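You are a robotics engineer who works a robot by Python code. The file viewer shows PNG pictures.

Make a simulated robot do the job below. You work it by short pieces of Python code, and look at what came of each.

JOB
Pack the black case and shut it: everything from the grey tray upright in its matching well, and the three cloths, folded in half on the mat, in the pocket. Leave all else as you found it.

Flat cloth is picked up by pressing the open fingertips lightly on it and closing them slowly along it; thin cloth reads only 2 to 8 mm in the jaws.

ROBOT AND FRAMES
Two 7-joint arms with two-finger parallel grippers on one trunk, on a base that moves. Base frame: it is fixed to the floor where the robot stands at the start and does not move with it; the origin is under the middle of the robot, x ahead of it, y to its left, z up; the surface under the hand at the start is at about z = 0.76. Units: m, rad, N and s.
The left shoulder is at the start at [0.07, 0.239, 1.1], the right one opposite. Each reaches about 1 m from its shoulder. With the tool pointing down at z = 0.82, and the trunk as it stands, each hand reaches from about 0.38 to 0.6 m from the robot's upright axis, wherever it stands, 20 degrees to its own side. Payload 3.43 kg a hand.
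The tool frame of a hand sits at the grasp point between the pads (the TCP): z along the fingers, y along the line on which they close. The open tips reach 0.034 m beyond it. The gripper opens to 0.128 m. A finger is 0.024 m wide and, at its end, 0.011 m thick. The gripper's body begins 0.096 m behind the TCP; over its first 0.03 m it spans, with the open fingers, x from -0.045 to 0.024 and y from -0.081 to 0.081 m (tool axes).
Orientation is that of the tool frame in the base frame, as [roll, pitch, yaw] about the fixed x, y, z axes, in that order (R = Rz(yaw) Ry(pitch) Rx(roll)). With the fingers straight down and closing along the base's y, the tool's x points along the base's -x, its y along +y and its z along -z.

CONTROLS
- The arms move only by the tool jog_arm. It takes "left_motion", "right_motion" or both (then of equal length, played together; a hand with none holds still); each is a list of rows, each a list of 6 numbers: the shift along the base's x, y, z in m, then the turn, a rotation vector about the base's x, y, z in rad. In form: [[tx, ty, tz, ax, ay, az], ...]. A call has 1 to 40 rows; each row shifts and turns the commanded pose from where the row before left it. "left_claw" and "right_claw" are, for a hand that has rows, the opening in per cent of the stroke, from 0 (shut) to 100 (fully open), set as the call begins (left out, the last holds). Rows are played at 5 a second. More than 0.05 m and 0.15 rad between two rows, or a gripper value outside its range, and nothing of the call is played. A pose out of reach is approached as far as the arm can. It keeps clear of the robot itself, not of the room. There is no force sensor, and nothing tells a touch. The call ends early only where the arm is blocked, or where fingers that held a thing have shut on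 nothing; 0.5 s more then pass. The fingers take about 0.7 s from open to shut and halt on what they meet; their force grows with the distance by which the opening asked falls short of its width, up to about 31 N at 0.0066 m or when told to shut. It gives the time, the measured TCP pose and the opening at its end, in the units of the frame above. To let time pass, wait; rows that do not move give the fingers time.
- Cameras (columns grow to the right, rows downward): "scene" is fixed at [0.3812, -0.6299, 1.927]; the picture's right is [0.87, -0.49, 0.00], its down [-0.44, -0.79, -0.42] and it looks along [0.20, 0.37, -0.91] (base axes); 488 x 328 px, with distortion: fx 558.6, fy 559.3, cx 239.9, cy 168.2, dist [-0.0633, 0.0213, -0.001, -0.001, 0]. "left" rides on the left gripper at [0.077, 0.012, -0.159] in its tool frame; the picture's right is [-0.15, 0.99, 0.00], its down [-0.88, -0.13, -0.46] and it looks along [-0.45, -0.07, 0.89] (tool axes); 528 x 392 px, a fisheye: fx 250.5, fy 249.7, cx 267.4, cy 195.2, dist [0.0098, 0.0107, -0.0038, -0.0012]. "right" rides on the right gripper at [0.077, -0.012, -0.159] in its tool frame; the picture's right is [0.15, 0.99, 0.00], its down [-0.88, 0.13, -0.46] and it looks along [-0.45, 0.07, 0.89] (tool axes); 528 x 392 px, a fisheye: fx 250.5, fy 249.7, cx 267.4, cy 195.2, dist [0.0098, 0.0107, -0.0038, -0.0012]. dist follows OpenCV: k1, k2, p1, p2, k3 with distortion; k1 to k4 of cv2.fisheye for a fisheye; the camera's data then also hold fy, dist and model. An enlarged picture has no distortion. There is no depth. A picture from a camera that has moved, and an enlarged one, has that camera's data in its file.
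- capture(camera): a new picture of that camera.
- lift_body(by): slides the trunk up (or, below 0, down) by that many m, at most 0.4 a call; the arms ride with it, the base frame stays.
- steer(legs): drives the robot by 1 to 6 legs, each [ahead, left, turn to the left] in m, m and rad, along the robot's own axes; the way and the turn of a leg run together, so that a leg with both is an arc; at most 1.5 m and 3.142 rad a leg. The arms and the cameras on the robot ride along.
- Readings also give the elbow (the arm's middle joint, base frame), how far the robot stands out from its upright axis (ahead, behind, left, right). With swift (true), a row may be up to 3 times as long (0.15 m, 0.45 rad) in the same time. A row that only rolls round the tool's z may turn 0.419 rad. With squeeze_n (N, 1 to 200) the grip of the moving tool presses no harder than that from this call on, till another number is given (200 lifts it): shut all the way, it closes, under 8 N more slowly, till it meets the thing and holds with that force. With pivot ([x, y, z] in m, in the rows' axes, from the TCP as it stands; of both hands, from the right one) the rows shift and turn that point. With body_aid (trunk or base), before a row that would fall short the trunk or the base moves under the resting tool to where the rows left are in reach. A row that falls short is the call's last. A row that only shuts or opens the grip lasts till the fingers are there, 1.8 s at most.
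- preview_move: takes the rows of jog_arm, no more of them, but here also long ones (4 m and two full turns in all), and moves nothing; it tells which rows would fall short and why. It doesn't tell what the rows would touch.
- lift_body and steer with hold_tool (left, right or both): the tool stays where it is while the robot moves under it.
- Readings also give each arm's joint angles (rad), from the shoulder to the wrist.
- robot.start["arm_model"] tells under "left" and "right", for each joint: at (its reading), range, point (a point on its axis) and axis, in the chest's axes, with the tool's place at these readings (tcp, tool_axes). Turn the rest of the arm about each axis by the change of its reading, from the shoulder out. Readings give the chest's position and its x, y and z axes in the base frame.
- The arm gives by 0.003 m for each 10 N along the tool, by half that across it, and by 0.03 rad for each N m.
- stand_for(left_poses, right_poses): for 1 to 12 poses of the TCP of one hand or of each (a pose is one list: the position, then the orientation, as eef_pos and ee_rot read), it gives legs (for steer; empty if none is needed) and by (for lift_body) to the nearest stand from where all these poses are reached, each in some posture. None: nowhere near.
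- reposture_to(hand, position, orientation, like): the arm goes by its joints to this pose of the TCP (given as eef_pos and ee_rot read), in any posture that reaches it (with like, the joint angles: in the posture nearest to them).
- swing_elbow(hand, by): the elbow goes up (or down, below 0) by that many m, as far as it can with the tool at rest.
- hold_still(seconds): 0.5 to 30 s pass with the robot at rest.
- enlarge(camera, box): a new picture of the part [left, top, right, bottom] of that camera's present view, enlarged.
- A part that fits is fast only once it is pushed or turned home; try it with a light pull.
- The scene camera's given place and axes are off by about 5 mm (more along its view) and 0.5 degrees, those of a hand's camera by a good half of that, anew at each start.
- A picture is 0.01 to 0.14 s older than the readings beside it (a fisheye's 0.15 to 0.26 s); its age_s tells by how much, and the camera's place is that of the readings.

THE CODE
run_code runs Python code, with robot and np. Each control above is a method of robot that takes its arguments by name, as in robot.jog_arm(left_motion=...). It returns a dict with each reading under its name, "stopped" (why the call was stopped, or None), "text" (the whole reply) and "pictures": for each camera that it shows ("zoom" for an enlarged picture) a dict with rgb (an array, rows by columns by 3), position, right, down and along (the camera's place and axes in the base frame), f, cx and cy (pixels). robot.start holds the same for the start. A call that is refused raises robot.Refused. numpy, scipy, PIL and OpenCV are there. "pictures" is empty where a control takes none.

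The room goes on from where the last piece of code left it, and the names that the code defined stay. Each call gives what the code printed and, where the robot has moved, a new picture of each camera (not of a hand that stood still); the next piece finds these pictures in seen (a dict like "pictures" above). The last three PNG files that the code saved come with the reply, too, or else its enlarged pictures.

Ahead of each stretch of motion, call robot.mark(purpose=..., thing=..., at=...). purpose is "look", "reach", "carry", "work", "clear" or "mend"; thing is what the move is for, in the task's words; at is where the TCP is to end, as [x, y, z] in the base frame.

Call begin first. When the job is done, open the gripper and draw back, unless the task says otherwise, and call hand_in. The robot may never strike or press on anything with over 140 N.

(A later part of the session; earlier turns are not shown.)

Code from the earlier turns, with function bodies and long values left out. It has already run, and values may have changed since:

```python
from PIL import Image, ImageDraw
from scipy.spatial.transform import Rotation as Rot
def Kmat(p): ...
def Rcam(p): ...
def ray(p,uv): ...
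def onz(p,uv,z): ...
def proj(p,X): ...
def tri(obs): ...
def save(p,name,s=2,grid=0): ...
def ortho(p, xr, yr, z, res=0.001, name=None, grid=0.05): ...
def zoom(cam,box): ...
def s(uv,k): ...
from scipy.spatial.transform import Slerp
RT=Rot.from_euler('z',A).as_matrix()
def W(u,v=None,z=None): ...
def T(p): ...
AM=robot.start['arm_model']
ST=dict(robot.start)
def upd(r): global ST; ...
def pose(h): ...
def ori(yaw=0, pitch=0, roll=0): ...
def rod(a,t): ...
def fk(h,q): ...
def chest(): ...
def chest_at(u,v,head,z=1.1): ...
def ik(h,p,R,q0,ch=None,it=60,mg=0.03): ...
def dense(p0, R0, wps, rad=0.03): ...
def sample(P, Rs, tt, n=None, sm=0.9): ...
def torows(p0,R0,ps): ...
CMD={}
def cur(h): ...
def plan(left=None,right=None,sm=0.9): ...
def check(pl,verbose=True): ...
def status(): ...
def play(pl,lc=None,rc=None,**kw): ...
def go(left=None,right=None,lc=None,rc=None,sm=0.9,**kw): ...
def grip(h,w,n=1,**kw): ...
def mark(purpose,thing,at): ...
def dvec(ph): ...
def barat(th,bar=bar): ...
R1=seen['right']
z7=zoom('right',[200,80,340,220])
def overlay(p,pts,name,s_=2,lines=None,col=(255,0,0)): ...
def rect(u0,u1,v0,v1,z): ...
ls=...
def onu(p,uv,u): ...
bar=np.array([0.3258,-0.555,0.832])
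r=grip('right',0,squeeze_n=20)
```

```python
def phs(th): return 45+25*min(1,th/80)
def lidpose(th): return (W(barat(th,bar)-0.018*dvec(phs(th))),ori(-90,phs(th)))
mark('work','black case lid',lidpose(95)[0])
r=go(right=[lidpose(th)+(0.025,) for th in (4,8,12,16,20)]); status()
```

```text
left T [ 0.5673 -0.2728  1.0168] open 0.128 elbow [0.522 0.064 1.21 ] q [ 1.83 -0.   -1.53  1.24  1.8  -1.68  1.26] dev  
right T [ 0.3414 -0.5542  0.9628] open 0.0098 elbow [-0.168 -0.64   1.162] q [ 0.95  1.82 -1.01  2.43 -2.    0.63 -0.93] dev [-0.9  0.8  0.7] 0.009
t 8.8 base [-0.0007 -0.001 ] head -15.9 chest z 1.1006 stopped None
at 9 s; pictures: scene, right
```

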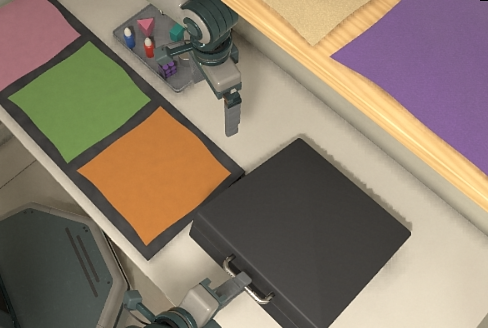

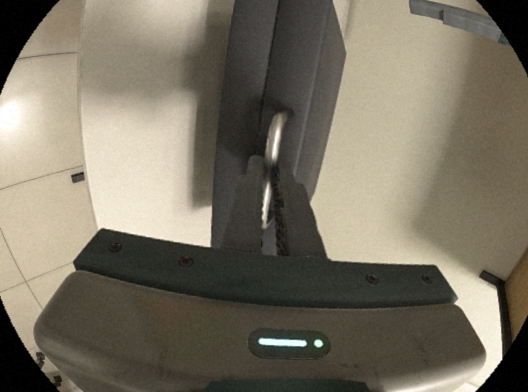

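```python
za=zoom('scene',[160,150,330,328]); zb=zoom('right',[140,0,380,260]); zc=zoom('left',[10,30,270,280])
```

```text
at 9 s; pictures: 025_zoom.png, 026_zoom.png, 027_zoom.png
```

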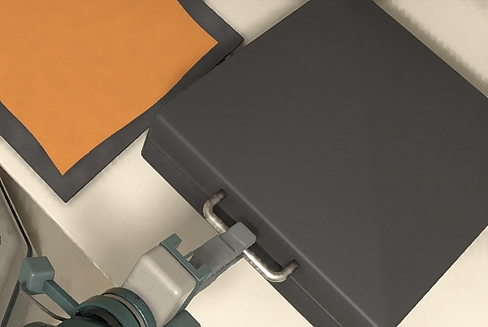

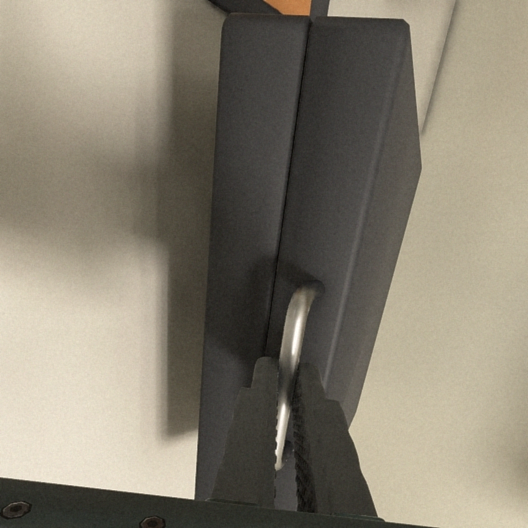

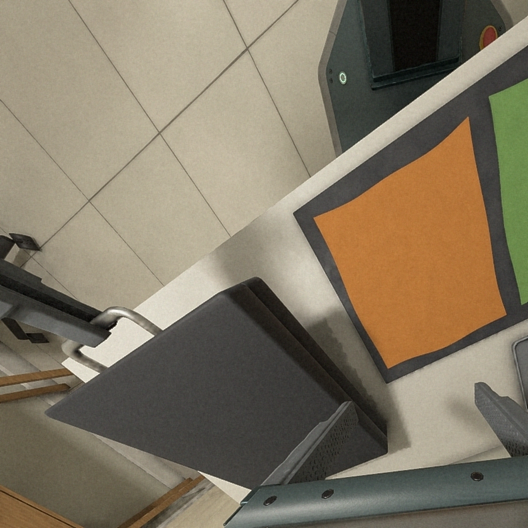

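```python
def enh(p,name,g=0.5,s_=1.6):
    a=(np.clip(p['rgb']/140.,0,1)**g*255).astype(np.uint8);save(a,name,s_)
enh(zoom('left',[150,60,260,260]),'a.png',0.8); enh(zb,'b.png',0.8)
def orid(d,xhint):
    z=np.array(d,float);z/=np.linalg.norm(z);x=np.array(xhint,float);x-=z*(x@z);x/=np.linalg.norm(x)
    return Rot.from_matrix(RT@np.array([x,np.cross(z,x),z]).T)
def dirv(yaw,slope):
    y,s_=np.radians(yaw),np.radians(slope);return np.array([np.cos(y)*np.cos(s_),np.sin(y)*np.cos(s_),-np.sin(s_)])
def iks(h,p,R,ch,n=12,seed=0,q0=None):
    rg=np.array(AM[h]['range']);rs=np.random.RandomState(seed);out=[]
    for i in range(n):
        qq=q0 if (i==0 and q0 is not None) else rg[:,0]+rs.rand(7)*(rg[:,1]-rg[:,0])
        q,e,P=ik(h,p,R,qq,ch)
        if e<1e-3: out.append((q,P))
    return out
for yaw,sl in((-45,20),(-30,20),(-55,20)):
    d=dirv(yaw,sl);p=W(np.array([0.355,-0.54,0.782])-0.034*d);R=orid(d,[0,0,1])
    r=robot.stand_for(left_poses=[list(p)+list(R.as_euler('xyz'))],right_poses=[list(lidpose(t)[0])+list(lidpose(t)[1].as_euler('xyz')) for t in(0,50,100)])
    print(yaw,sl,r['text'][:300])
print(ST['stands out'])
```

```text
-45 20 legs: [[0.0, -0.075, 0.0]]
by: 0.1
-30 20 legs: [[0.0, -0.3, 0.0]]
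by: 0.2
-55 20 legs: [[0.0, -0.075, 0.0]]
by: 0.1
[0.67, 0.3, 0.3, 0.74]
at 9 s; pictures: scene, a.png, b.png
```

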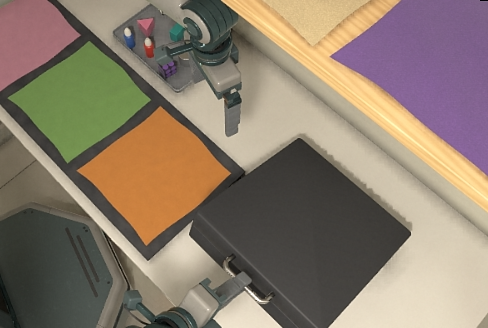

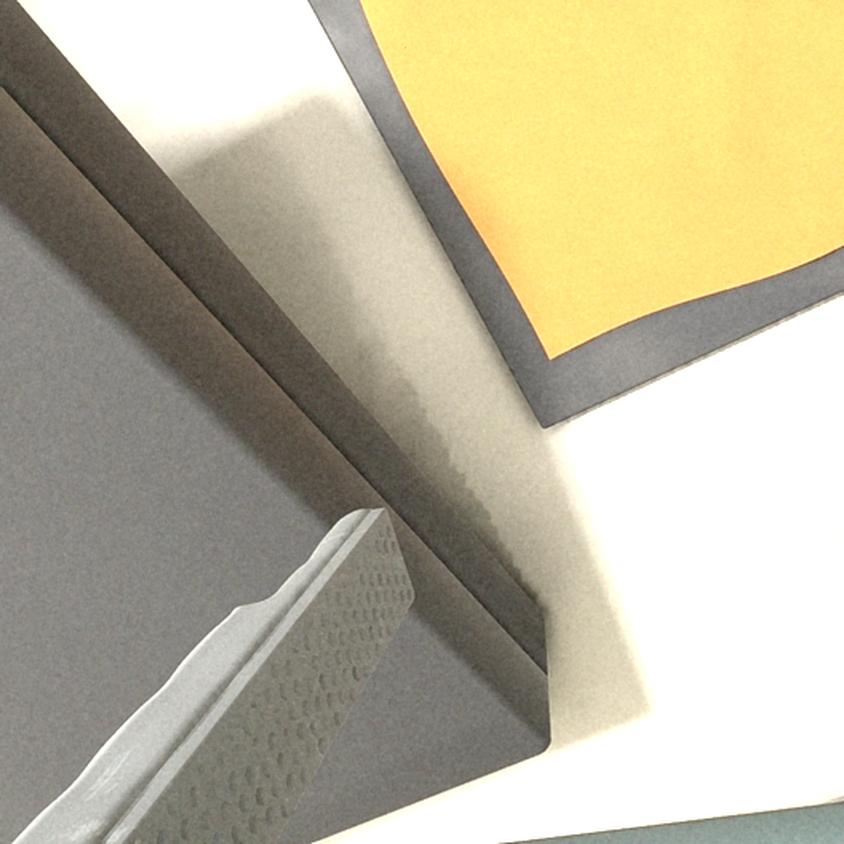

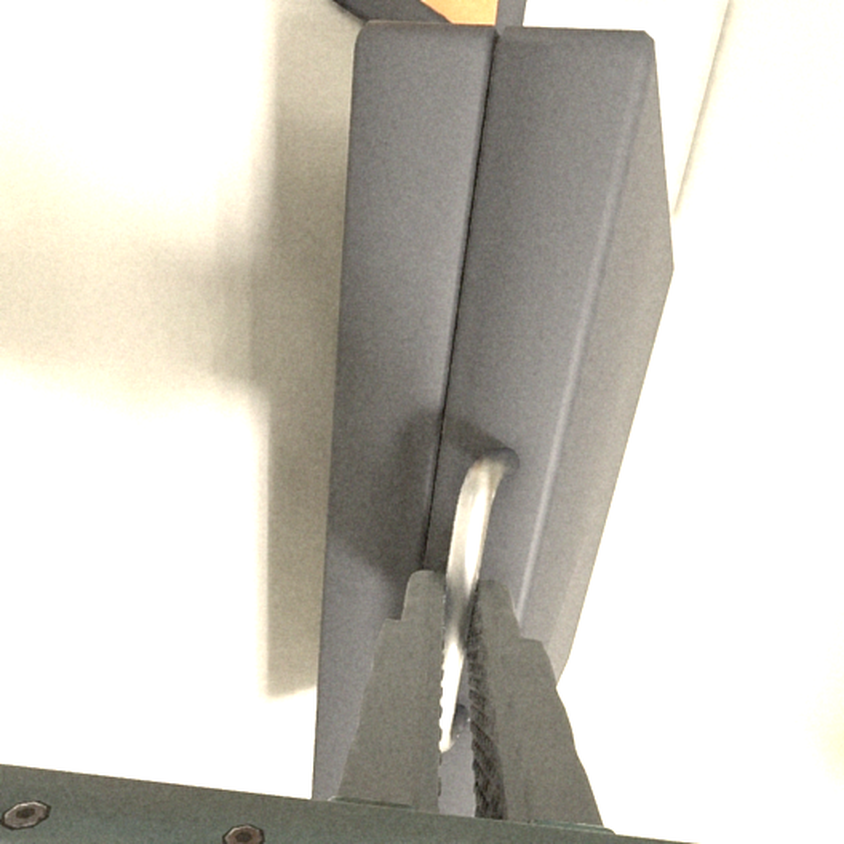

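```python
def chest_rel(dx,dy,dth,dz):
    cp,cR=chest();Rz=Rot.from_euler('z',dth).as_matrix()
    b=ST['robot x, y, heading'];H=Rot.from_euler('z',b[2]).as_matrix()
    return cp+H@np.array([dx,dy,dz]),Rz@cR
def track(h,ps,q,ch):
    out=[]
    for p,R in ps:
        q,e,P=ik(h,p,R,q,ch);out.append((q,e,T(P[3]),T(P[5])))
    return out
def lim(h,q):
    rg=np.array(AM[h]['range']);return float(np.minimum(q-rg[:,0],rg[:,1]-q).min())
for (dx,dy,dth,dz) in [(0,0,0,0),(0,0,0,0.1),(0,-0.1,0,0.1),(0,-0.2,0,0.15),(-0.05,-0.2,0,0.1),(-0.1,-0.25,0,0.1),(-0.05,-0.3,0,0.15),(-0.05,-0.3,0.15,0.15)]:
    ch=chest_rel(dx,dy,dth,dz);cp,cR=chest()
    qr=ST['right_joint angles']
    for f in np.linspace(0,1,6): qr,er,Pr=ik('right',*lidpose(0),qr,chest_rel(dx*f,dy*f,dth*f,dz*f))
    print((dx,dy,dth,dz),'R',qr.round(2),round(er,3),T(Pr[3]).round(2))
    for yaw,sl in((-45,20),(-35,20),(-25,20)):
        d=dirv(yaw,sl);p=W(np.array([0.355,-0.54,0.782])-0.034*d);R=orid(d,[0,0,1])
        p0,R0=pose('left')
        p0=ch[0]+ch[1]@cR.T@(p0-cp);R0=Rot.from_matrix(ch[1]@cR.T)*R0
        o=track('left',sample(*dense(p0,R0,[(p,R)])),ST['left_joint angles'],ch)[-1]
        print('   ',yaw,o[0].round(2),round(o[1],3),o[2].round(2),'turn',round((R*R0.inv()).magnitude(),2))
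```

```text
(0, 0, 0, 0) R [ 0.89  1.77 -1.31  2.4  -2.39  0.53 -0.75] 0.0 [-0.15 -0.65  1.14]
    -45 [-0.06 -0.37 -0.84  1.77 -0.19 -0.65  2.97] 0.133 [0.08 0.04 0.71] turn 2.73
    -35 [-0.14 -0.37 -0.83  1.8  -0.25 -0.59  2.97] 0.174 [0.05 0.05 0.71] turn 2.87
    -25 [-0.2  -0.37 -0.81  1.83 -0.3  -0.53  2.97] 0.217 [0.03 0.06 0.71] turn 3.01
(0, 0, 0, 0.1) R [ 1.38  1.65 -2.05  2.28 -2.83  0.47 -0.49] 0.0 [-0.12 -0.66  1.19]
    -45 [-0.09 -0.37 -0.78  1.56 -0.16 -0.44  2.97] 0.118 [0.07 0.04 0.81] turn 2.73
    -35 [-0.16 -0.37 -0.75  1.59 -0.19 -0.38  2.97] 0.161 [0.05 0.05 0.81] turn 2.87
    -25 [-0.21 -0.37 -0.72  1.62 -0.21 -0.32  2.97] 0.206 [0.03 0.06 0.81] turn 3.01
(0, -0.1, 0, 0.1) R [-0.05  1.35 -0.54  2.46 -2.83  0.87 -0.56] 0.0 [-0.12 -0.75  1.09]
    -45 [-0.22 -0.37 -0.71  1.74 -0.27 -0.52  2.97] 0.062 [-0.   -0.04  0.81] turn 2.73
    -35 [-0.28 -0.37 -0.68  1.76 -0.29 -0.45  2.97] 0.106 [-0.02 -0.03  0.82] turn 2.87
    -25 [-0.32 -0.37 -0.65  1.78 -0.3  -0.38  2.97] 0.152 [-0.04 -0.03  0.82] turn 3.01
(0, -0.2, 0, 0.15) R [-0.21  0.53 -0.18  2.45 -2.83  1.3  -1.29] 0.0 [-0.16 -0.63  0.88]
    -45 [-0.33 -0.37 -0.58  1.77 -0.32 -0.45  2.97] 0.005 [-0.06 -0.12  0.87] turn 2.73
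    -35 [-0.37 -0.37 -0.55  1.78 -0.32 -0.38  2.97] 0.051 [-0.08 -0.11  0.87] turn 2.87
    -25 [-0.4  -0.37 -0.52  1.79 -0.31 -0.31  2.97] 0.098 [-0.09 -0.11  0.88] turn 3.01
(-0.05, -0.2, 0, 0.1) R [ 0.48  1.05 -0.98  2.44 -2.83  1.2  -0.55] 0.0 [-0.08 -0.81  1.  ]
    -45 [-0.19 -0.37 -0.58  1.82 -0.26 -0.62  2.97] 0.011 [-0.06 -0.12  0.81] turn 2.73
    -35 [-0.23 -0.37 -0.56  1.84 -0.29 -0.54  2.97] 0.057 [-0.08 -0.12  0.81] turn 2.87
    -25 [-0.28 -0.37 -0.53  1.85 -0.29 -0.48  2.97] 0.104 [-0.09 -0.11  0.82] turn 3.01
(-0.1, -0.25, 0, 0.1) R [ 0.9   0.94 -1.4   2.32 -2.83  1.22 -0.36] 0.0 [-0.04 -0.84  1.03]
    -45 [-0.08 -0.32 -0.5   1.82 -0.17 -0.68  2.97] 0.0 [-0.08 -0.15  0.8 ] turn 2.73
    -35 [-0.14 -0.37 -0.46  1.82 -0.25 -0.6   2.97] 0.035 [-0.1  -0.16  0.81] turn 2.87
    -25 [-0.18 -0.37 -0.44  1.83 -0.26 -0.53  2.97] 0.082 [-0.12 -0.15  0.81] turn 3.01
(-0.05, -0.3, 0, 0.15) R [ 0.34  0.76 -0.85  2.34 -2.83  1.33 -0.73] 0.04 [-0.08 -0.83  0.95]
    -45 [-0.2  -0.18 -0.5   1.88 -0.1  -0.56  2.97] 0.0 [-0.08 -0.14  0.84] turn 2.73
    -35 [-0.31 -0.37 -0.42  1.85 -0.3  -0.46  2.97] 0.005 [-0.13 -0.2   0.87] turn 2.87
    -25 [-0.34 -0.37 -0.39  1.85 -0.29 -0.4   2.97] 0.052 [-0.14 -0.2   0.87] turn 3.01
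(-0.05, -0.3, 0.15, 0.15) R [-0.18  0.04  0.1   2.42 -2.83  1.52 -1.71] 0.04 [-0.14 -0.54  0.82]
    -45 [-0.15 -0.19 -0.63  1.8  -0.08 -0.57  2.97] 0.0 [-0.08 -0.14  0.83] turn 2.61
    -35 [-0.28 -0.37 -0.54  1.76 -0.3  -0.47  2.97] 0.002 [-0.13 -0.21  0.87] turn 2.75
    -25 [-0.32 -0.37 -0.51  1.78 -0.3  -0.4   2.97] 0.048 [-0.15 -0.2   0.87] turn 2.89
at 9 s; pictures: none, as the robot has not moved
```

```python
def lidp(th,ph,b=None): return (W(barat(th,bar if b is None else b)-0.018*dvec(ph)),ori(-90,ph))
for (dx,dy,dth,dz) in [(0,0,0,0),(0,0,0,0.1),(0,-0.1,0,0.1),(0,-0.2,0,0.15),(-0.05,-0.2,0,0.1),(-0.05,-0.2,0,0.2),(-0.1,-0.25,0,0.1),(-0.05,-0.3,0,0.2),(0,-0.15,-0.2,0.1),(0,-0.2,0.28,0.1),(-0.05,-0.3,0.28,0.2)]:
    ch=chest_rel(dx,dy,dth,dz);cp,cR=chest()
    qr=ST['right_joint angles']
    for f in np.linspace(0,1,6): qr,er,Pr=ik('right',*lidp(20*(1-f),51-31*f),qr,(cp,cR))
    for f in np.linspace(0,1,6): qr,er,Pr=ik('right',*lidp(0,20),qr,chest_rel(dx*f,dy*f,dth*f,dz*f))
    print((dx,dy,dth,dz),'R',qr.round(2),round(er,3),T(Pr[3]).round(2))
    for yaw,sl in((-45,25),(-35,25)):
        d=dirv(yaw,sl);p=W(np.array([0.355,-0.54,0.779])-0.034*d);R=orid(d,[0,0,-1])
        p0,R0=pose('left')
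        p0=ch[0]+ch[1]@cR.T@(p0-cp);R0=Rot.from_matrix(ch[1]@cR.T)*R0
        o=track('left',sample(*dense(p0,R0,[(p,R)])),ST['left_joint angles'],ch)[-1]
        print('   ',yaw,o[0].round(2),round(o[1],3),o[2].round(2),'turn',round((R*R0.inv()).magnitude(),2))
```

```text
(0, 0, 0, 0) R [ 0.83  1.55 -0.92  2.28 -1.8   1.21 -1.09] 0.0 [-0.08 -0.67  1.09]
    -45 [ 0.67 -0.37 -1.47  1.52 -0.38 -1.43  1.1 ] 0.05 [ 0.32 -0.04  0.8 ] turn 1.23
    -35 [ 0.66 -0.37 -1.49  1.49 -0.48 -1.6   1.16] 0.109 [ 0.31 -0.03  0.8 ] turn 1.18
(0, 0, 0, 0.1) R [ 0.68  1.49 -1.05  2.22 -2.03  1.02 -1.03] 0.0 [-0.06 -0.67  1.16]
    -45 [ 0.51 -0.37 -1.48  1.32 -0.54 -1.18  1.18] 0.023 [ 0.27 -0.02  0.86] turn 1.23
    -35 [ 0.51 -0.37 -1.52  1.28 -0.58 -1.37  1.27] 0.072 [ 0.27 -0.02  0.86] turn 1.18
(0, -0.1, 0, 0.1) R [ 0.72  1.27 -1.04  2.36 -2.18  1.28 -0.78] 0.0 [-0.03 -0.76  1.1 ]
    -45 [ 1.21 -0.37 -2.19  1.63  0.04 -1.49  2.01] 0.0 [ 0.4  -0.16  1.05] turn 1.23
    -35 [ 1.01 -0.37 -2.02  1.53 -0.06 -1.63  1.85] 0.0 [ 0.36 -0.15  0.98] turn 1.18
(0, -0.2, 0, 0.15) R [ 0.69  0.98 -1.13  2.36 -2.41  1.47 -0.6 ] 0.0 [ 0.03 -0.82  1.06]
    -45 [ 1.23 -0.25 -2.39  1.79 -0.06 -1.55  2.21] 0.0 [ 0.41 -0.21  1.09] turn 1.23
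    -35 [ 1.24 -0.37 -2.41  1.71  0.13 -1.67  2.32] 0.0 [ 0.38 -0.25  1.1 ] turn 1.18
(-0.05, -0.2, 0, 0.1) R [ 0.83  0.94 -1.06  2.29 -2.25  1.53 -0.67] 0.0 [ 0.01 -0.8   1.02]
    -45 [ 1.33 -0.17 -2.27  1.82 -0.02 -1.46  2.12] 0.0 [ 0.39 -0.17  1.08] turn 1.23
    -35 [ 1.37 -0.32 -2.33  1.75  0.18 -1.59  2.28] 0.0 [ 0.36 -0.23  1.1 ] turn 1.18
(-0.05, -0.2, 0, 0.2) R [ 0.67  0.91 -1.14  2.15 -2.44  1.35 -0.7 ] 0.0 [-0.01 -0.79  1.08]
    -45 [ 1.13 -0.18 -2.35  1.57 -0.16 -1.35  2.15] 0.0 [ 0.36 -0.17  1.1 ] turn 1.23
    -35 [ 1.15 -0.32 -2.42  1.51  0.04 -1.49  2.29] 0.0 [ 0.33 -0.22  1.12] turn 1.18
(-0.1, -0.25, 0, 0.1) R [ 0.89  0.76 -1.08  2.14 -2.26  1.59 -0.68] 0.0 [ 0.02 -0.8   1.01]
    -45 [ 1.3   0.01 -2.2   1.83 -0.11 -1.33  2.01] 0.0 [ 0.36 -0.13  1.07] turn 1.23
    -35 [ 1.35 -0.13 -2.27  1.79  0.07 -1.51  2.19] 0.0 [ 0.34 -0.19  1.09] turn 1.18
(-0.05, -0.3, 0, 0.2) R [ 0.72  0.67 -1.2   2.13 -2.52  1.53 -0.58] 0.0 [ 0.04 -0.82  1.04]
    -45 [ 1.11  0.07 -2.33  1.78 -0.33 -1.37  2.1 ] 0.0 [ 0.37 -0.16  1.09] turn 1.23
    -35 [ 1.15 -0.09 -2.41  1.73 -0.13 -1.56  2.27] 0.0 [ 0.35 -0.23  1.11] turn 1.18
(0, -0.15, -0.2, 0.1) R [ 0.85  0.85 -1.09  2.28 -2.23  1.54 -0.81] 0.0 [-0.02 -0.77  1.01]
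    -45 [ 1.37 -0.23 -2.35  1.88  0.14 -1.67  2.31] 0.0 [ 0.43 -0.26  1.09] turn 1.17
    -35 [ 1.39 -0.36 -2.37  1.79  0.35 -1.75  2.45] 0.0 [ 0.39 -0.29  1.11] turn 1.14
(0, -0.2, 0.28, 0.1) R [ 0.65  1.4  -1.11  2.48 -2.28  1.25 -0.43] 0.03 [ 0.09 -0.85  1.13]
    -45 [ 1.22 -0.37 -2.24  1.76 -0.07 -1.39  1.96] 0.0 [ 0.37 -0.13  1.05] turn 1.36
    -35 [ 1.04 -0.37 -2.13  1.7  -0.1  -1.55  1.83] 0.0 [ 0.34 -0.14  0.99] turn 1.28
(-0.05, -0.3, 0.28, 0.2) R [ 0.59  1.   -1.16  2.3  -2.56  1.44 -0.35] 0.0 [ 0.09 -0.86  1.09]
    -45 [ 1.06 -0.11 -2.27  1.62 -0.35 -1.14  1.97] 0.0 [ 0.3  -0.11  1.08] turn 1.36
    -35 [ 1.11 -0.26 -2.38  1.59 -0.18 -1.36  2.14] 0.0 [ 0.29 -0.17  1.1 ] turn 1.28
at 9 s; pictures: none, as the robot has not moved
```

```python
for (dx,dy,dth,dz) in [(-0.08,-0.22,0,0),(-0.1,-0.25,0,0),(-0.06,-0.22,0,0)]:
    ch=chest_rel(dx,dy,dth,dz);cp,cR=chest()
    qr=ST['right_joint angles'];ql=ST['left_joint angles']
    for f in np.linspace(0,1,6): qr,er,Pr=ik('right',*lidp(20*(1-f),51-31*f),qr,(cp,cR))
    for f in np.linspace(0,1,6):
        qr,er,Pr=ik('right',*lidp(0,20),qr,chest_rel(dx*f,dy*f,dth*f,dz*f)); ql,el,Pl=ik('left',*pose('left'),ql,chest_rel(dx*f,dy*f,dth*f,dz*f))
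    print((dx,dy,dth,dz),'R',qr.round(2),round(er,3),T(Pr[3]).round(2),'L',ql.round(2),round(el,3),T(Pl[3]).round(2))
    d=dirv(-40,25);p=W(np.array([0.355,-0.54,0.779])-0.034*d);R=orid(d,[0,0,-1])
    o=track('left',sample(*dense(*pose('left'),[(p,R)])),ql,ch)[-1]
    print('   ',o[0].round(2),round(o[1],3),o[2].round(2))
    o=track('right',[lidp(t,20+min(1,t/80)*45) for t in range(0,101,5)],qr,ch)
    print('   lid',max(x[1] for x in o),o[-1][0].round(2),o[-1][2].round(2))
mark('mend','black case',lidp(0,20)[0])
r=go(right=[lidp(th,20+31.25*th/20)+(v,) for th,v in ((16,.03),(12,.03),(8,.025),(4,.02),(2,.012),(0,.008))]); status()
```

```text
(-0.08, -0.22, 0, 0) R [ 1.04  0.85 -0.98  2.26 -2.03  1.72 -0.64] 0.0 [ 0.04 -0.81  0.96] L [ 1.8   0.36 -1.56  1.25  1.75 -1.73  0.91] 0.0 [0.42 0.02 1.2 ]
    [ 1.4  -0.07 -2.03  1.97  0.11 -1.55  1.94] 0.0 [ 0.38 -0.15  1.01]
   lid 9.676241479696999e-05 [ 1.52  0.26 -0.91  1.04 -2.39  1.02 -1.19] [ 0.25 -0.64  1.1 ]
(-0.1, -0.25, 0, 0) R [ 1.06  0.76 -1.    2.2  -2.06  1.74 -0.63] 0.0 [ 0.05 -0.81  0.96] L [ 1.8   0.37 -1.57  1.18  1.74 -1.73  0.82] 0.0 [0.39 0.01 1.19]
    [ 1.37  0.04 -1.99  1.99  0.06 -1.51  1.86] 0.0 [ 0.37 -0.13  1.  ]
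   lid 0.00018647959660406964 [ 1.56  0.16 -0.92  0.88 -2.39  0.96 -1.22] [ 0.24 -0.62  1.11]
(-0.06, -0.22, 0, 0) R [ 1.03  0.87 -0.98  2.33 -2.03  1.73 -0.6 ] 0.0 [ 0.05 -0.82  0.96] L [ 1.81  0.39 -1.55  1.35  1.76 -1.72  0.98] 0.0 [0.43 0.03 1.2 ]
    [ 1.41 -0.1  -2.05  2.    0.12 -1.61  1.97] 0.0 [ 0.4  -0.17  1.02]
   lid 6.33809577552916e-05 [ 1.5   0.29 -0.91  1.15 -2.4   1.07 -1.13] [ 0.26 -0.66  1.09]
left T [ 0.567  -0.2722  1.0172] open 0.128 elbow [0.522 0.064 1.21 ] q [ 1.83 -0.   -1.53  1.24  1.8  -1.68  1.26] dev  
right T [ 0.3174 -0.5533  0.8523] open 0.0098 elbow [-0.079 -0.671  1.093] q [ 0.83  1.55 -0.9   2.3  -1.79  1.23 -1.08] dev [-2.3  1.7  3.4] 0.011
t 11.0 base [-0.0006 -0.0011] head -15.9 chest z 1.1006 stopped None
at 11 s; pictures: scene, right
```

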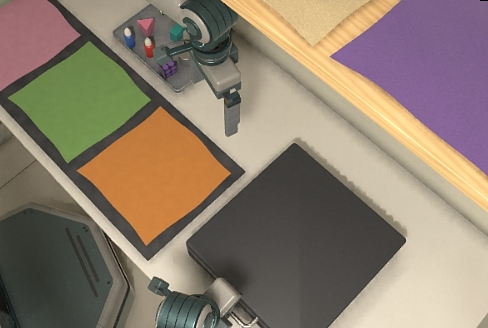

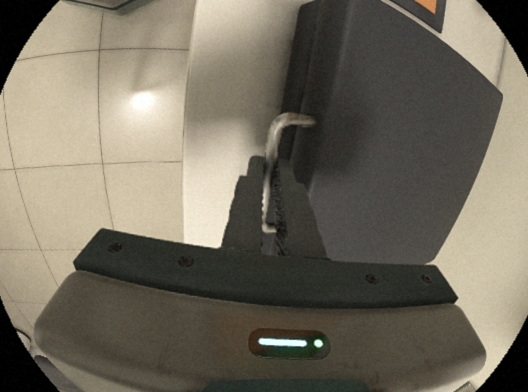

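```python
mark('mend','black case',pose('right')[0])
r=upd(robot.steer(legs=[[-0.08,-0.23,0]],hold_tool='both')); print(r['text'][:200]); CMD.clear(); status()
z8=zoom('right',[210,90,330,250])
```

```text
t: 16.3
left_eef_pos: [0.619, -0.1057, 1.0171]
left_ee_rot: [3.138, -0.002, -3.138]
left_opening: 0.128
left_joint angles: [1.808, 0.38, -1.557, 1.283, 1.752, -1.731, 0.918]
left_elbow: [0.387, 0.139,
left T [ 0.5659 -0.2722  1.0171] open 0.128 elbow [0.41  0.027 1.196] q [ 1.81  0.38 -1.56  1.28  1.75 -1.73  0.92] dev  
right T [ 0.3179 -0.5549  0.8524] open 0.0097 elbow [ 0.051 -0.813  0.97 ] q [ 1.08  0.83 -1.02  2.28 -2.01  1.73 -0.6 ] dev  
t 16.3 base [-0.1403 -0.2016] head -15.7 chest z 1.0992 stopped None
at 16 s; pictures: scene, 036_zoom.png
```

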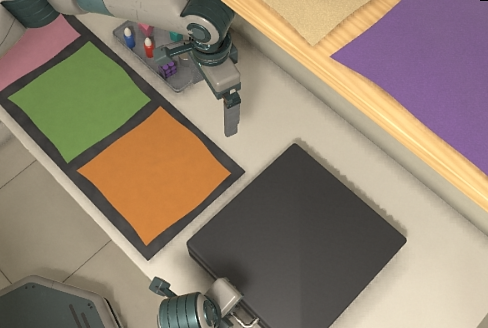

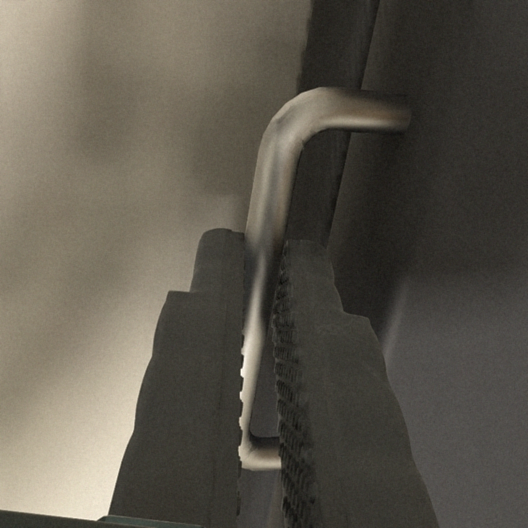

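```python
dL=dirv(-40,24);RL=orid(dL,[0,0,-1])
tip=np.array([0.348,-0.542,0.778])
wp=[(W(0.33,-0.34,0.92),Slerp([0,1],Rot.concatenate([pose('left')[1],RL]))(0.85)),(W(tip-0.11*dL),RL),(W(tip-0.034*dL),RL,0.02),(W(tip-0.034*dL+[0.012,0,0]),RL,0.01)]
pl=plan(left=wp);check(pl)
q=ST['left_joint angles']
for p,R in pl['left']:
    q,e,P=ik('left',p,R,q);print(T(p).round(3),q.round(2),T(P[3]).round(2),T(P[5]).round(2),'cam',T(p+R.apply([0.077,0.012,-0.159])).round(3))
```

```text
left 19 rows; ikerr 0.0117 q [ 1.42 -0.06 -2.06  1.97  0.09 -1.54  1.97] elbow end [ 0.381 -0.154  1.021] max [0.421 0.087 1.193] wrist max [ 0.55  -0.225  1.249]
left hand would fall short: row 9 (row 9: joint 4 at its end (1 is at the shoulder); short by 0.012 m and 0.035 rad; another posture of the arm reaches the last pose; with body_aid the robot looks for a place from which the rows are in reach)
[ 0.557 -0.275  1.013] [ 1.8   0.39 -1.56  1.34  1.73 -1.7   0.95] [0.41 0.03 1.19] [ 0.55 -0.27  1.25] cam [ 0.482 -0.239  1.17 ]
[ 0.534 -0.281  1.004] [ 1.8   0.44 -1.55  1.53  1.67 -1.61  1.05] [0.41 0.05 1.19] [ 0.51 -0.27  1.24] cam [ 0.447 -0.236  1.151]
[ 0.504 -0.29   0.992] [ 1.79  0.49 -1.56  1.74  1.57 -1.52  1.17] [0.41 0.07 1.19] [ 0.45 -0.26  1.22] cam [ 0.404 -0.233  1.126]
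[ 0.474 -0.299  0.979] [ 1.78  0.52 -1.57  1.93  1.43 -1.45  1.31] [0.41 0.08 1.18] [ 0.4  -0.25  1.2 ] cam [ 0.362 -0.23   1.098]
[ 0.445 -0.307  0.967] [ 1.77  0.52 -1.6   2.1   1.27 -1.41  1.45] [0.41 0.09 1.18] [ 0.35 -0.25  1.17] cam [ 0.323 -0.227  1.069]
[ 0.415 -0.316  0.955] [ 1.75  0.51 -1.63  2.25  1.08 -1.42  1.59] [0.41 0.08 1.17] [ 0.3  -0.24  1.15] cam [ 0.287 -0.225  1.038]
[ 0.385 -0.324  0.943] [ 1.72  0.47 -1.68  2.38  0.87 -1.48  1.73] [0.42 0.06 1.15] [ 0.25 -0.23  1.11] cam [ 0.253 -0.224  1.005]
[ 0.355 -0.333  0.93 ] [ 1.67  0.4  -1.74  2.48  0.66 -1.58  1.84] [0.42 0.03 1.13] [ 0.21 -0.22  1.08] cam [ 0.222 -0.225  0.972]
[ 0.331 -0.35   0.914] [ 1.64  0.29 -1.83  2.48  0.5  -1.66  1.91] [ 0.42 -0.01  1.12] [ 0.18 -0.24  1.05] cam [ 0.198 -0.236  0.94 ]
[ 0.313 -0.379  0.892] [ 1.58  0.2  -1.9   2.48  0.35 -1.75  1.96] [ 0.42 -0.05  1.09] [ 0.15 -0.25  1.01] cam [ 0.181 -0.262  0.908]
[ 0.299 -0.413  0.869] [ 1.52  0.09 -1.95  2.4   0.26 -1.79  1.97] [ 0.41 -0.1   1.06] [ 0.14 -0.28  0.98] cam [ 0.168 -0.293  0.877]
[ 0.284 -0.446  0.845] [ 1.47 -0.   -2.    2.31  0.18 -1.8   1.98] [ 0.39 -0.13  1.04] [ 0.12 -0.31  0.95] cam [ 0.155 -0.325  0.846]
[ 0.278 -0.473  0.826] [ 1.43 -0.06 -2.04  2.22  0.12 -1.79  1.98] [ 0.38 -0.16  1.03] [ 0.11 -0.34  0.92] cam [ 0.15  -0.351  0.822]
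[ 0.286 -0.49   0.814] [ 1.42 -0.08 -2.05  2.15  0.11 -1.74  1.98] [ 0.38 -0.16  1.02] [ 0.12 -0.35  0.91] cam [ 0.158 -0.367  0.809]
[ 0.299 -0.501  0.806] [ 1.42 -0.07 -2.06  2.1   0.1  -1.68  1.98] [ 0.38 -0.16  1.02] [ 0.13 -0.36  0.9 ] cam [ 0.172 -0.378  0.801]
[ 0.313 -0.512  0.799] [ 1.42 -0.07 -2.06  2.04  0.1  -1.62  1.97] [ 0.38 -0.16  1.02] [ 0.15 -0.37  0.89] cam [ 0.185 -0.39   0.793]
[ 0.325 -0.52   0.793] [ 1.42 -0.07 -2.06  2.    0.09 -1.58  1.97] [ 0.38 -0.16  1.02] [ 0.16 -0.38  0.89] cam [ 0.198 -0.397  0.788]
[ 0.333 -0.522  0.792] [ 1.42 -0.06 -2.06  1.98  0.09 -1.55  1.97] [ 0.38 -0.16  1.02] [ 0.17 -0.38  0.89] cam [ 0.206 -0.399  0.786]
[ 0.336 -0.522  0.792] [ 1.42 -0.06 -2.06  1.97  0.09 -1.54  1.97] [ 0.38 -0.15  1.02] [ 0.17 -0.38  0.89] cam [ 0.209 -0.399  0.786]
at 16 s; pictures: scene
```

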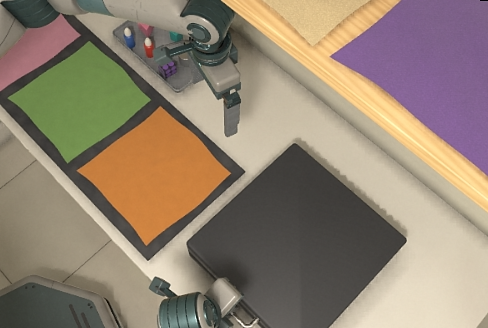

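```python
wp=[(W(0.335,-0.385,0.905),Slerp([0,1],Rot.concatenate([pose('left')[1],RL]))(0.7)),(W(tip-0.10*dL),RL),(W(tip-0.034*dL),RL,0.02),(W(tip-0.034*dL+[0.012,0,0]),RL,0.01)]
pl=plan(left=wp);check(pl)
q=ST['left_joint angles']
for p,R in pl['left']:
    q,e,P=ik('left',p,R,q);print(T(p).round(3),q.round(2),T(P[3]).round(2),T(P[5]).round(2),'tip',T(p+R.apply([0.0,0.0,0.034])).round(3))
```

```text
left 16 rows; ikerr 0.0002 q [ 1.46 -0.08 -2.1   1.97  0.12 -1.54  2.03] elbow end [ 0.38  -0.163  1.037] max [0.419 0.058 1.193] wrist max [ 0.547 -0.274  1.248]
every row is in reach
[ 0.555 -0.278  1.012] [ 1.8   0.39 -1.56  1.35  1.73 -1.69  0.96] [0.41 0.03 1.19] [ 0.55 -0.27  1.25] tip [ 0.556 -0.278  0.978]
[ 0.527 -0.291  0.998] [ 1.79  0.43 -1.56  1.54  1.66 -1.6   1.08] [0.41 0.05 1.19] [ 0.5  -0.28  1.23] tip [ 0.531 -0.294  0.964]
[ 0.491 -0.309  0.981] [ 1.78  0.45 -1.57  1.76  1.55 -1.5   1.23] [0.41 0.06 1.18] [ 0.44 -0.28  1.21] tip [ 0.498 -0.313  0.948]
[ 0.455 -0.327  0.963] [ 1.77  0.45 -1.6   1.95  1.39 -1.43  1.39] [0.41 0.06 1.18] [ 0.38 -0.28  1.18] tip [ 0.466 -0.333  0.932]
[ 0.419 -0.344  0.946] [ 1.75  0.42 -1.63  2.11  1.21 -1.41  1.56] [0.42 0.04 1.17] [ 0.32 -0.28  1.15] tip [ 0.433 -0.353  0.916]
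[ 0.383 -0.362  0.928] [ 1.73  0.36 -1.68  2.24  1.   -1.45  1.73] [0.42 0.02 1.16] [ 0.27 -0.28  1.12] tip [ 0.4   -0.373  0.901]
[ 0.349 -0.381  0.91 ] [ 1.68  0.27 -1.75  2.33  0.79 -1.54  1.88] [ 0.42 -0.02  1.14] [ 0.22 -0.29  1.08] tip [ 0.368 -0.395  0.885]
[ 0.323 -0.406  0.887] [ 1.63  0.16 -1.83  2.35  0.59 -1.63  1.96] [ 0.41 -0.07  1.11] [ 0.18 -0.3   1.04] tip [ 0.345 -0.422  0.865]
[ 0.305 -0.436  0.86 ] [ 1.56  0.05 -1.93  2.31  0.4  -1.69  2.01] [ 0.4  -0.11  1.08] [ 0.15 -0.32  0.99] tip [ 0.328 -0.454  0.841]
[ 0.289 -0.466  0.834] [ 1.5  -0.04 -2.03  2.24  0.23 -1.74  2.03] [ 0.39 -0.15  1.06] [ 0.13 -0.33  0.94] tip [ 0.313 -0.485  0.818]
[ 0.287 -0.487  0.816] [ 1.47 -0.09 -2.08  2.16  0.15 -1.73  2.04] [ 0.38 -0.17  1.04] [ 0.12 -0.35  0.91] tip [ 0.311 -0.507  0.802]
[ 0.298 -0.5    0.807] [ 1.46 -0.1  -2.09  2.1   0.13 -1.68  2.04] [ 0.38 -0.17  1.04] [ 0.13 -0.36  0.9 ] tip [ 0.322 -0.52   0.793]
[ 0.312 -0.512  0.799] [ 1.46 -0.1  -2.1   2.04  0.12 -1.62  2.03] [ 0.38 -0.17  1.04] [ 0.15 -0.37  0.89] tip [ 0.336 -0.532  0.785]
[ 0.325 -0.52   0.793] [ 1.46 -0.09 -2.1   2.    0.12 -1.57  2.03] [ 0.38 -0.17  1.04] [ 0.16 -0.38  0.89] tip [ 0.348 -0.54   0.78 ]
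[ 0.333 -0.522  0.792] [ 1.46 -0.08 -2.1   1.98  0.12 -1.55  2.03] [ 0.38 -0.16  1.04] [ 0.17 -0.38  0.89] tip [ 0.357 -0.542  0.778]
[ 0.336 -0.522  0.792] [ 1.46 -0.08 -2.1   1.97  0.12 -1.54  2.03] [ 0.38 -0.16  1.04] [ 0.17 -0.38  0.89] tip [ 0.36  -0.542  0.778]
at 16 s; pictures: scene
```

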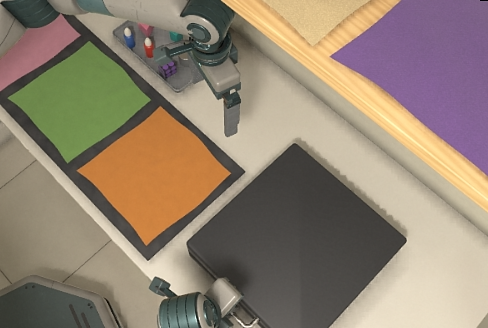

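```python
mark('reach','black case base',W(tip-0.034*dL))
wp=[(W(0.333,-0.383,0.905),Slerp([0,1],Rot.concatenate([pose('left')[1],RL]))(0.7)),(W(tip-0.105*dL),RL),(W(tip-0.06*dL),RL,0.02)]
r=go(left=wp,lc=0); status()
z9=zoom('left',[190,70,370,250])
```

```text
left T [ 0.3054 -0.5042  0.803 ] open 0.0 elbow [ 0.379 -0.162  1.026] q [ 1.44 -0.08 -2.07  2.09  0.1  -1.66  2.  ] dev [-0.6  2.5  0.6] 0.005
right T [ 0.3182 -0.5545  0.8534] open 0.0097 elbow [ 0.052 -0.813  0.97 ] q [ 1.09  0.83 -1.02  2.27 -2.    1.74 -0.6 ] dev  
t 20.2 base [-0.1403 -0.2015] head -15.7 chest z 1.0989 stopped None
at 20 s; pictures: scene, left, 043_zoom.png
```

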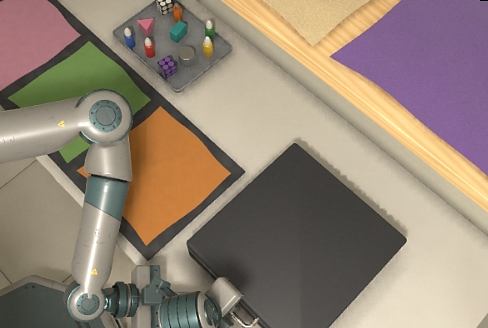

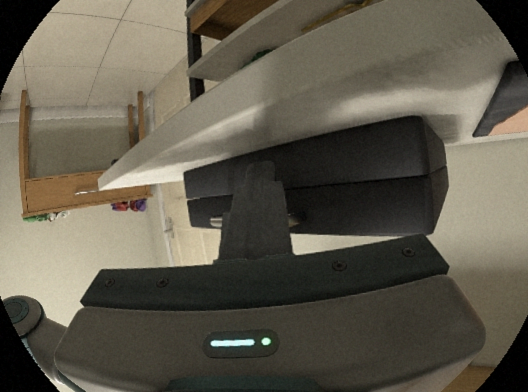

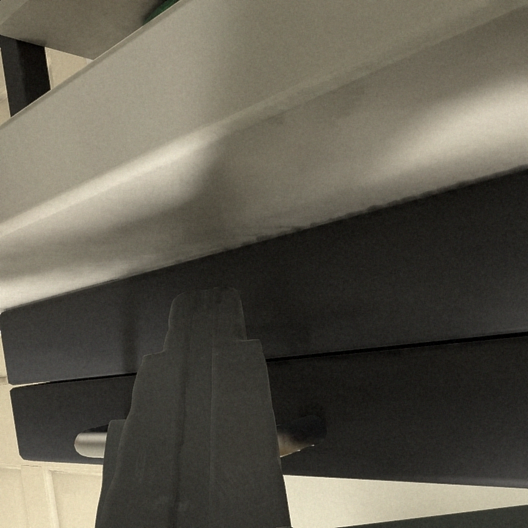

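```python
L1=seen['left']
ls=[rect(0.359,0.675,-0.714,-0.400,z) for z in(0.76,0.805,0.852)]
overlay(L1,None,'a.png',2,ls)
print(onu(z9,[(300,228),(300,355),(300,475),(500,177),(500,336)],0.359))
ZT=zoom('scene',[105,0,240,100]); save(ZT,'b.png',2,50)
enh(zoom('left',[330,100,460,240]),'c.png',0.7)
```

```text
[[ 0.359  -0.5107  0.7618]
 [ 0.359  -0.5173  0.8048]
 [ 0.359  -0.524   0.848 ]
 [ 0.359  -0.444   0.7625]
 [ 0.359  -0.4485  0.805 ]]
at 20 s; pictures: a.png, b.png, c.png
```

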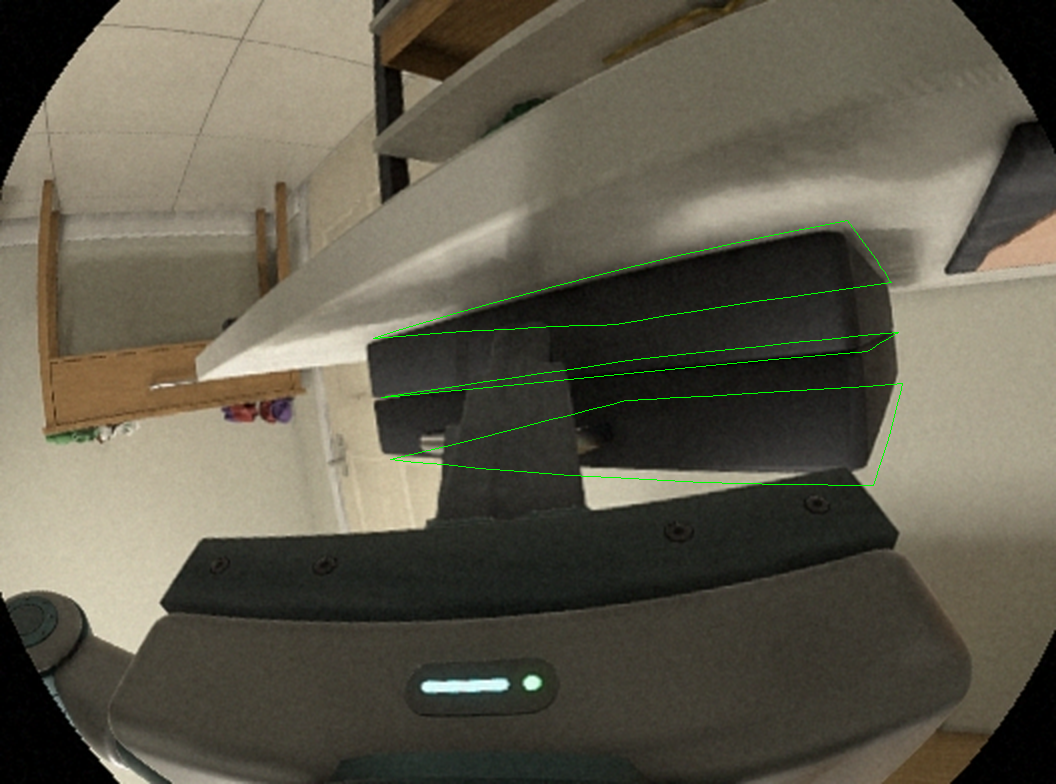

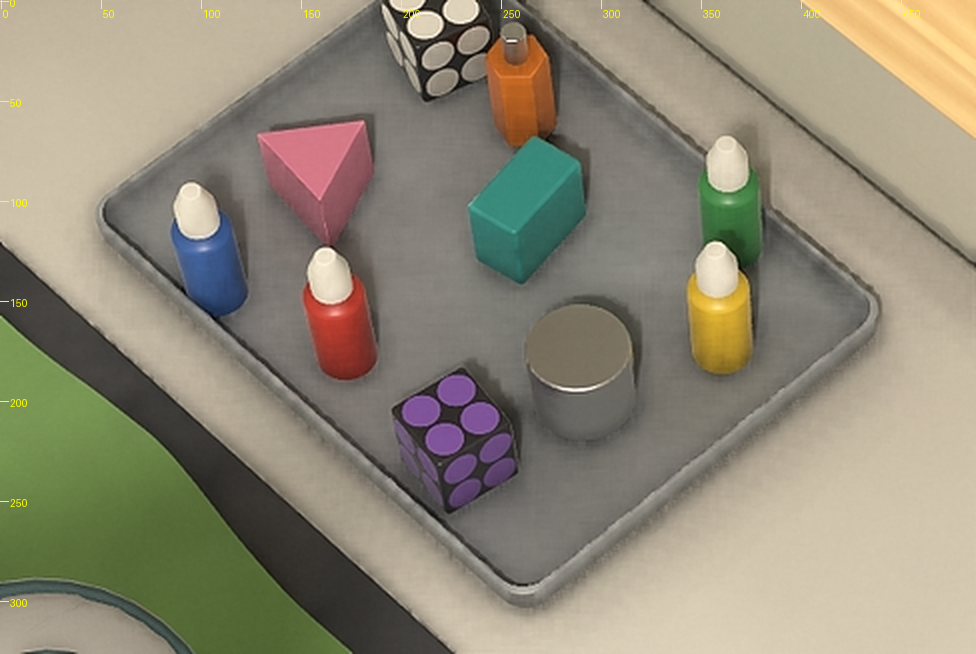

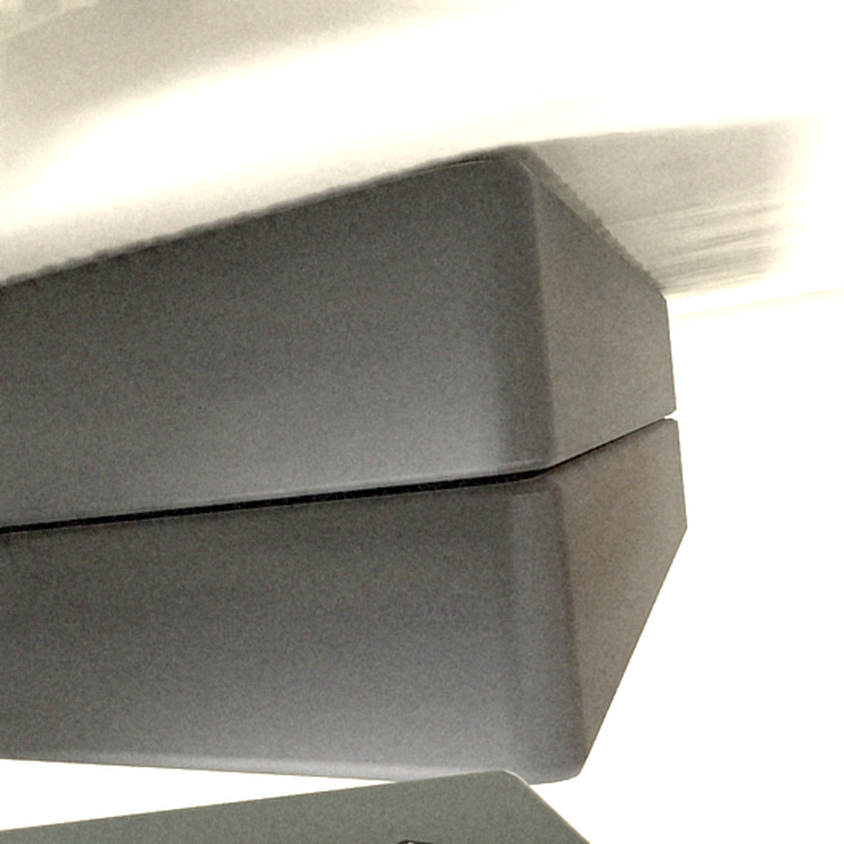

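```python
CMD['right']=pose('right')
mark('work','black case base',W(tip-0.034*dL+[0.011,0,0]))
pl=plan(left=[(W(tip-0.036*dL),RL,0.015),(W(tip-0.034*dL+[0.011,0,0]),RL,0.006)],right=[cur('right')])
r=play(pl,rc=0,squeeze_n=200); status()
```

```text
left T [ 0.3255 -0.5183  0.7942] open 0.0 elbow [ 0.38  -0.158  1.026] q [ 1.44 -0.07 -2.08  2.02  0.09 -1.58  2.  ] dev [-9.7  3.7  2.4] 0.012
right T [ 0.3214 -0.5561  0.8531] open 0.0097 elbow [ 0.052 -0.813  0.969] q [ 1.09  0.83 -1.02  2.27 -2.02  1.73 -0.61] dev [ 3.2 -1.6 -0.3] 0.013
t 21.8 base [-0.1404 -0.2014] head -15.7 chest z 1.0982 stopped None
at 22 s; pictures: scene, right, left
```

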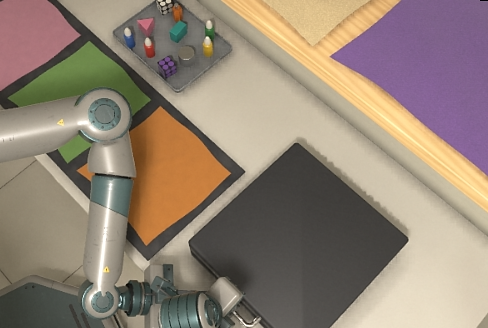

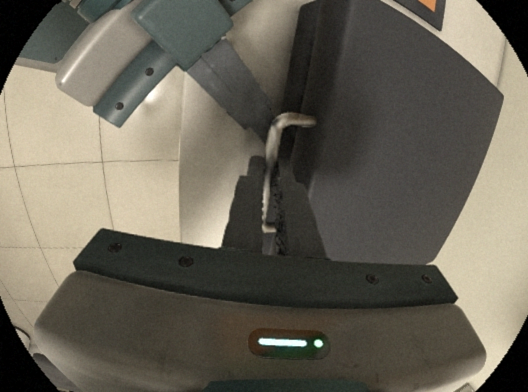

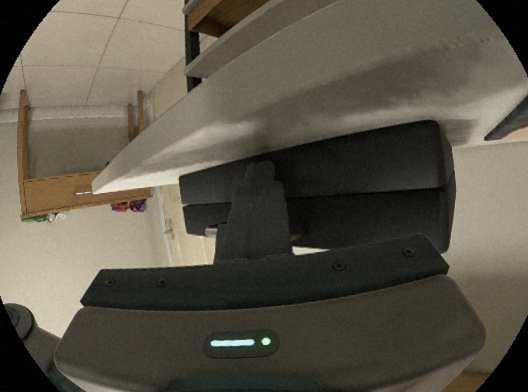

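```python
p,R=cur('right')
mark('work','black case lid',p+W(0.002,0,0.018))
r=go(right=[(p+W(0.002,0,0.018),R,0.006)]); status()
z=zoom('left',[160,90,470,270])
```

```text
left T [ 0.3269 -0.5187  0.7942] open 0.0 elbow [ 0.38  -0.157  1.027] q [ 1.44 -0.06 -2.08  2.02  0.09 -1.57  2.  ] dev [-8.3  3.3  2.4] 0.014
right T [ 0.3245 -0.5564  0.8733] open 0.0097 elbow [ 0.06  -0.812  0.98 ] q [ 1.12  0.82 -1.    2.26 -1.98  1.76 -0.6 ] dev [ 4.3 -1.9  1.9] 0.016
t 23.2 base [-0.1402 -0.2016] head -15.7 chest z 1.0983 stopped None
at 23 s; pictures: scene, right, 050_zoom.png
```

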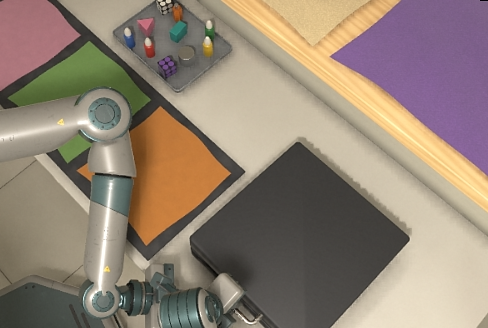

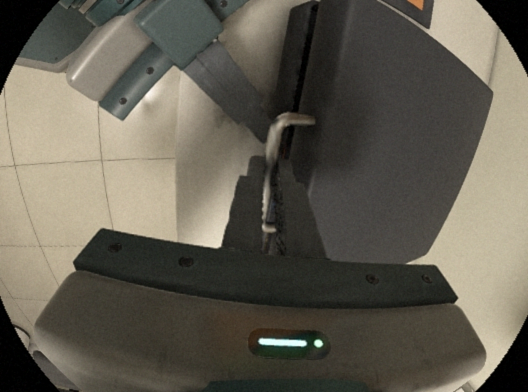

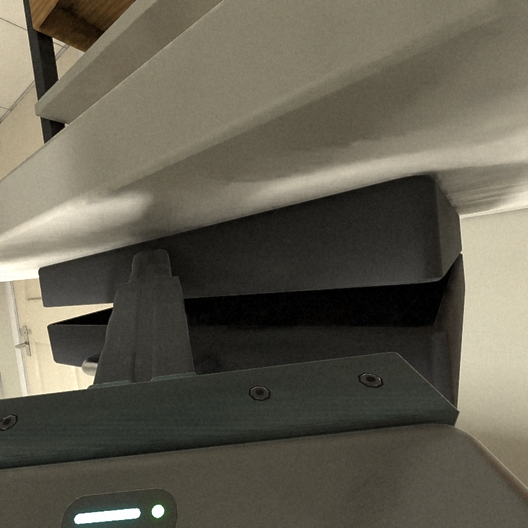

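```python
DEP=0.0217
def lidq(th,ph): return (W(barat(th,bar)-DEP*dvec(ph)),ori(-90,ph))
def phs(th): return 20+48*min(1,max(0,(th-3)/77))
mark('work','black case lid',lidq(95,phs(95))[0])
r=go(left=[(W(tip-0.034*dL+[0.0,0,0]),RL,0.011),(W(tip-0.055*dL),RL,0.008)],right=[lidq(th,phs(th))+(v,) for th,v in((4,0.006),(8,0.02),(12,0.03),(15,0.03))]); status()
z=zoom('left',[160,90,470,270])
```

```text
left T [ 0.3087 -0.5073  0.8009] open 0.0 elbow [ 0.379 -0.163  1.028] q [ 1.44 -0.08 -2.08  2.08  0.1  -1.65  2.01] dev [-0.8  2.4  0.5] 0.006
right T [ 0.3353 -0.5557  0.9427] open 0.0097 elbow [ 0.067 -0.816  1.01 ] q [ 1.22  0.82 -0.93  2.31 -1.95  1.78 -0.57] dev [ 0.6 -0.7  1.2] 0.002
t 24.8 base [-0.1403 -0.2015] head -15.7 chest z 1.0993 stopped None
at 25 s; pictures: scene, right, left, 053_zoom.png
```

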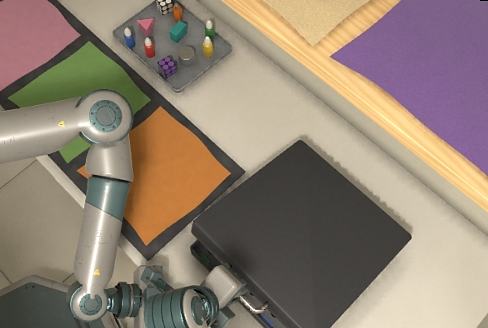

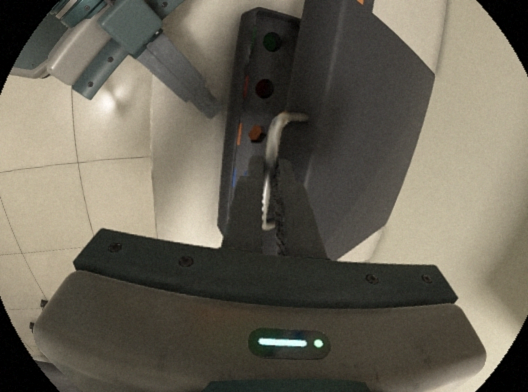

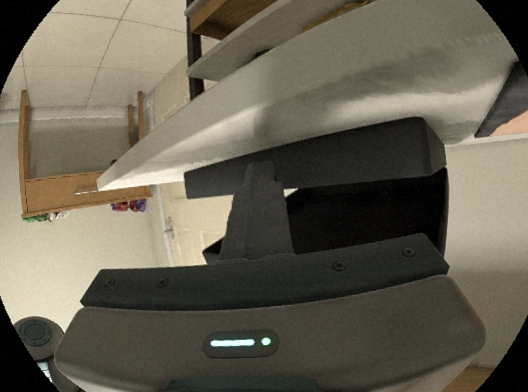

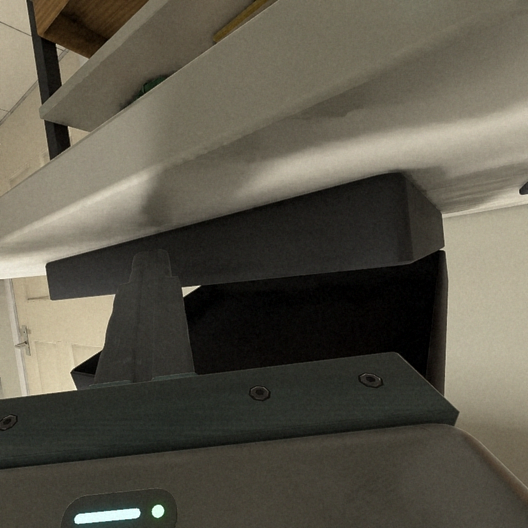

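```python
r=go(right=[lidq(th,phs(th))+(0.04,) for th in range(20,66,5)]); status()
R2=seen.get('right'); z=zoom('right',[210,90,330,250])
```

```text
left T [ 0.3087 -0.5073  0.8009] open 0.0 elbow [ 0.379 -0.163  1.028] q [ 1.44 -0.08 -2.08  2.08  0.1  -1.65  2.01] dev [-0.8  2.5  0.5] 0.006
right T [ 0.5338 -0.5567  1.1496] open 0.0097 elbow [ 0.153 -0.764  1.077] q [ 1.45  0.6  -0.88  1.88 -2.28  1.5  -0.81] dev [-1.3 -1.7  2.7] 0.010
t 27.2 base [-0.1402 -0.2016] head -15.7 chest z 1.0993 stopped None
at 27 s; pictures: scene, right, 056_zoom.png
```

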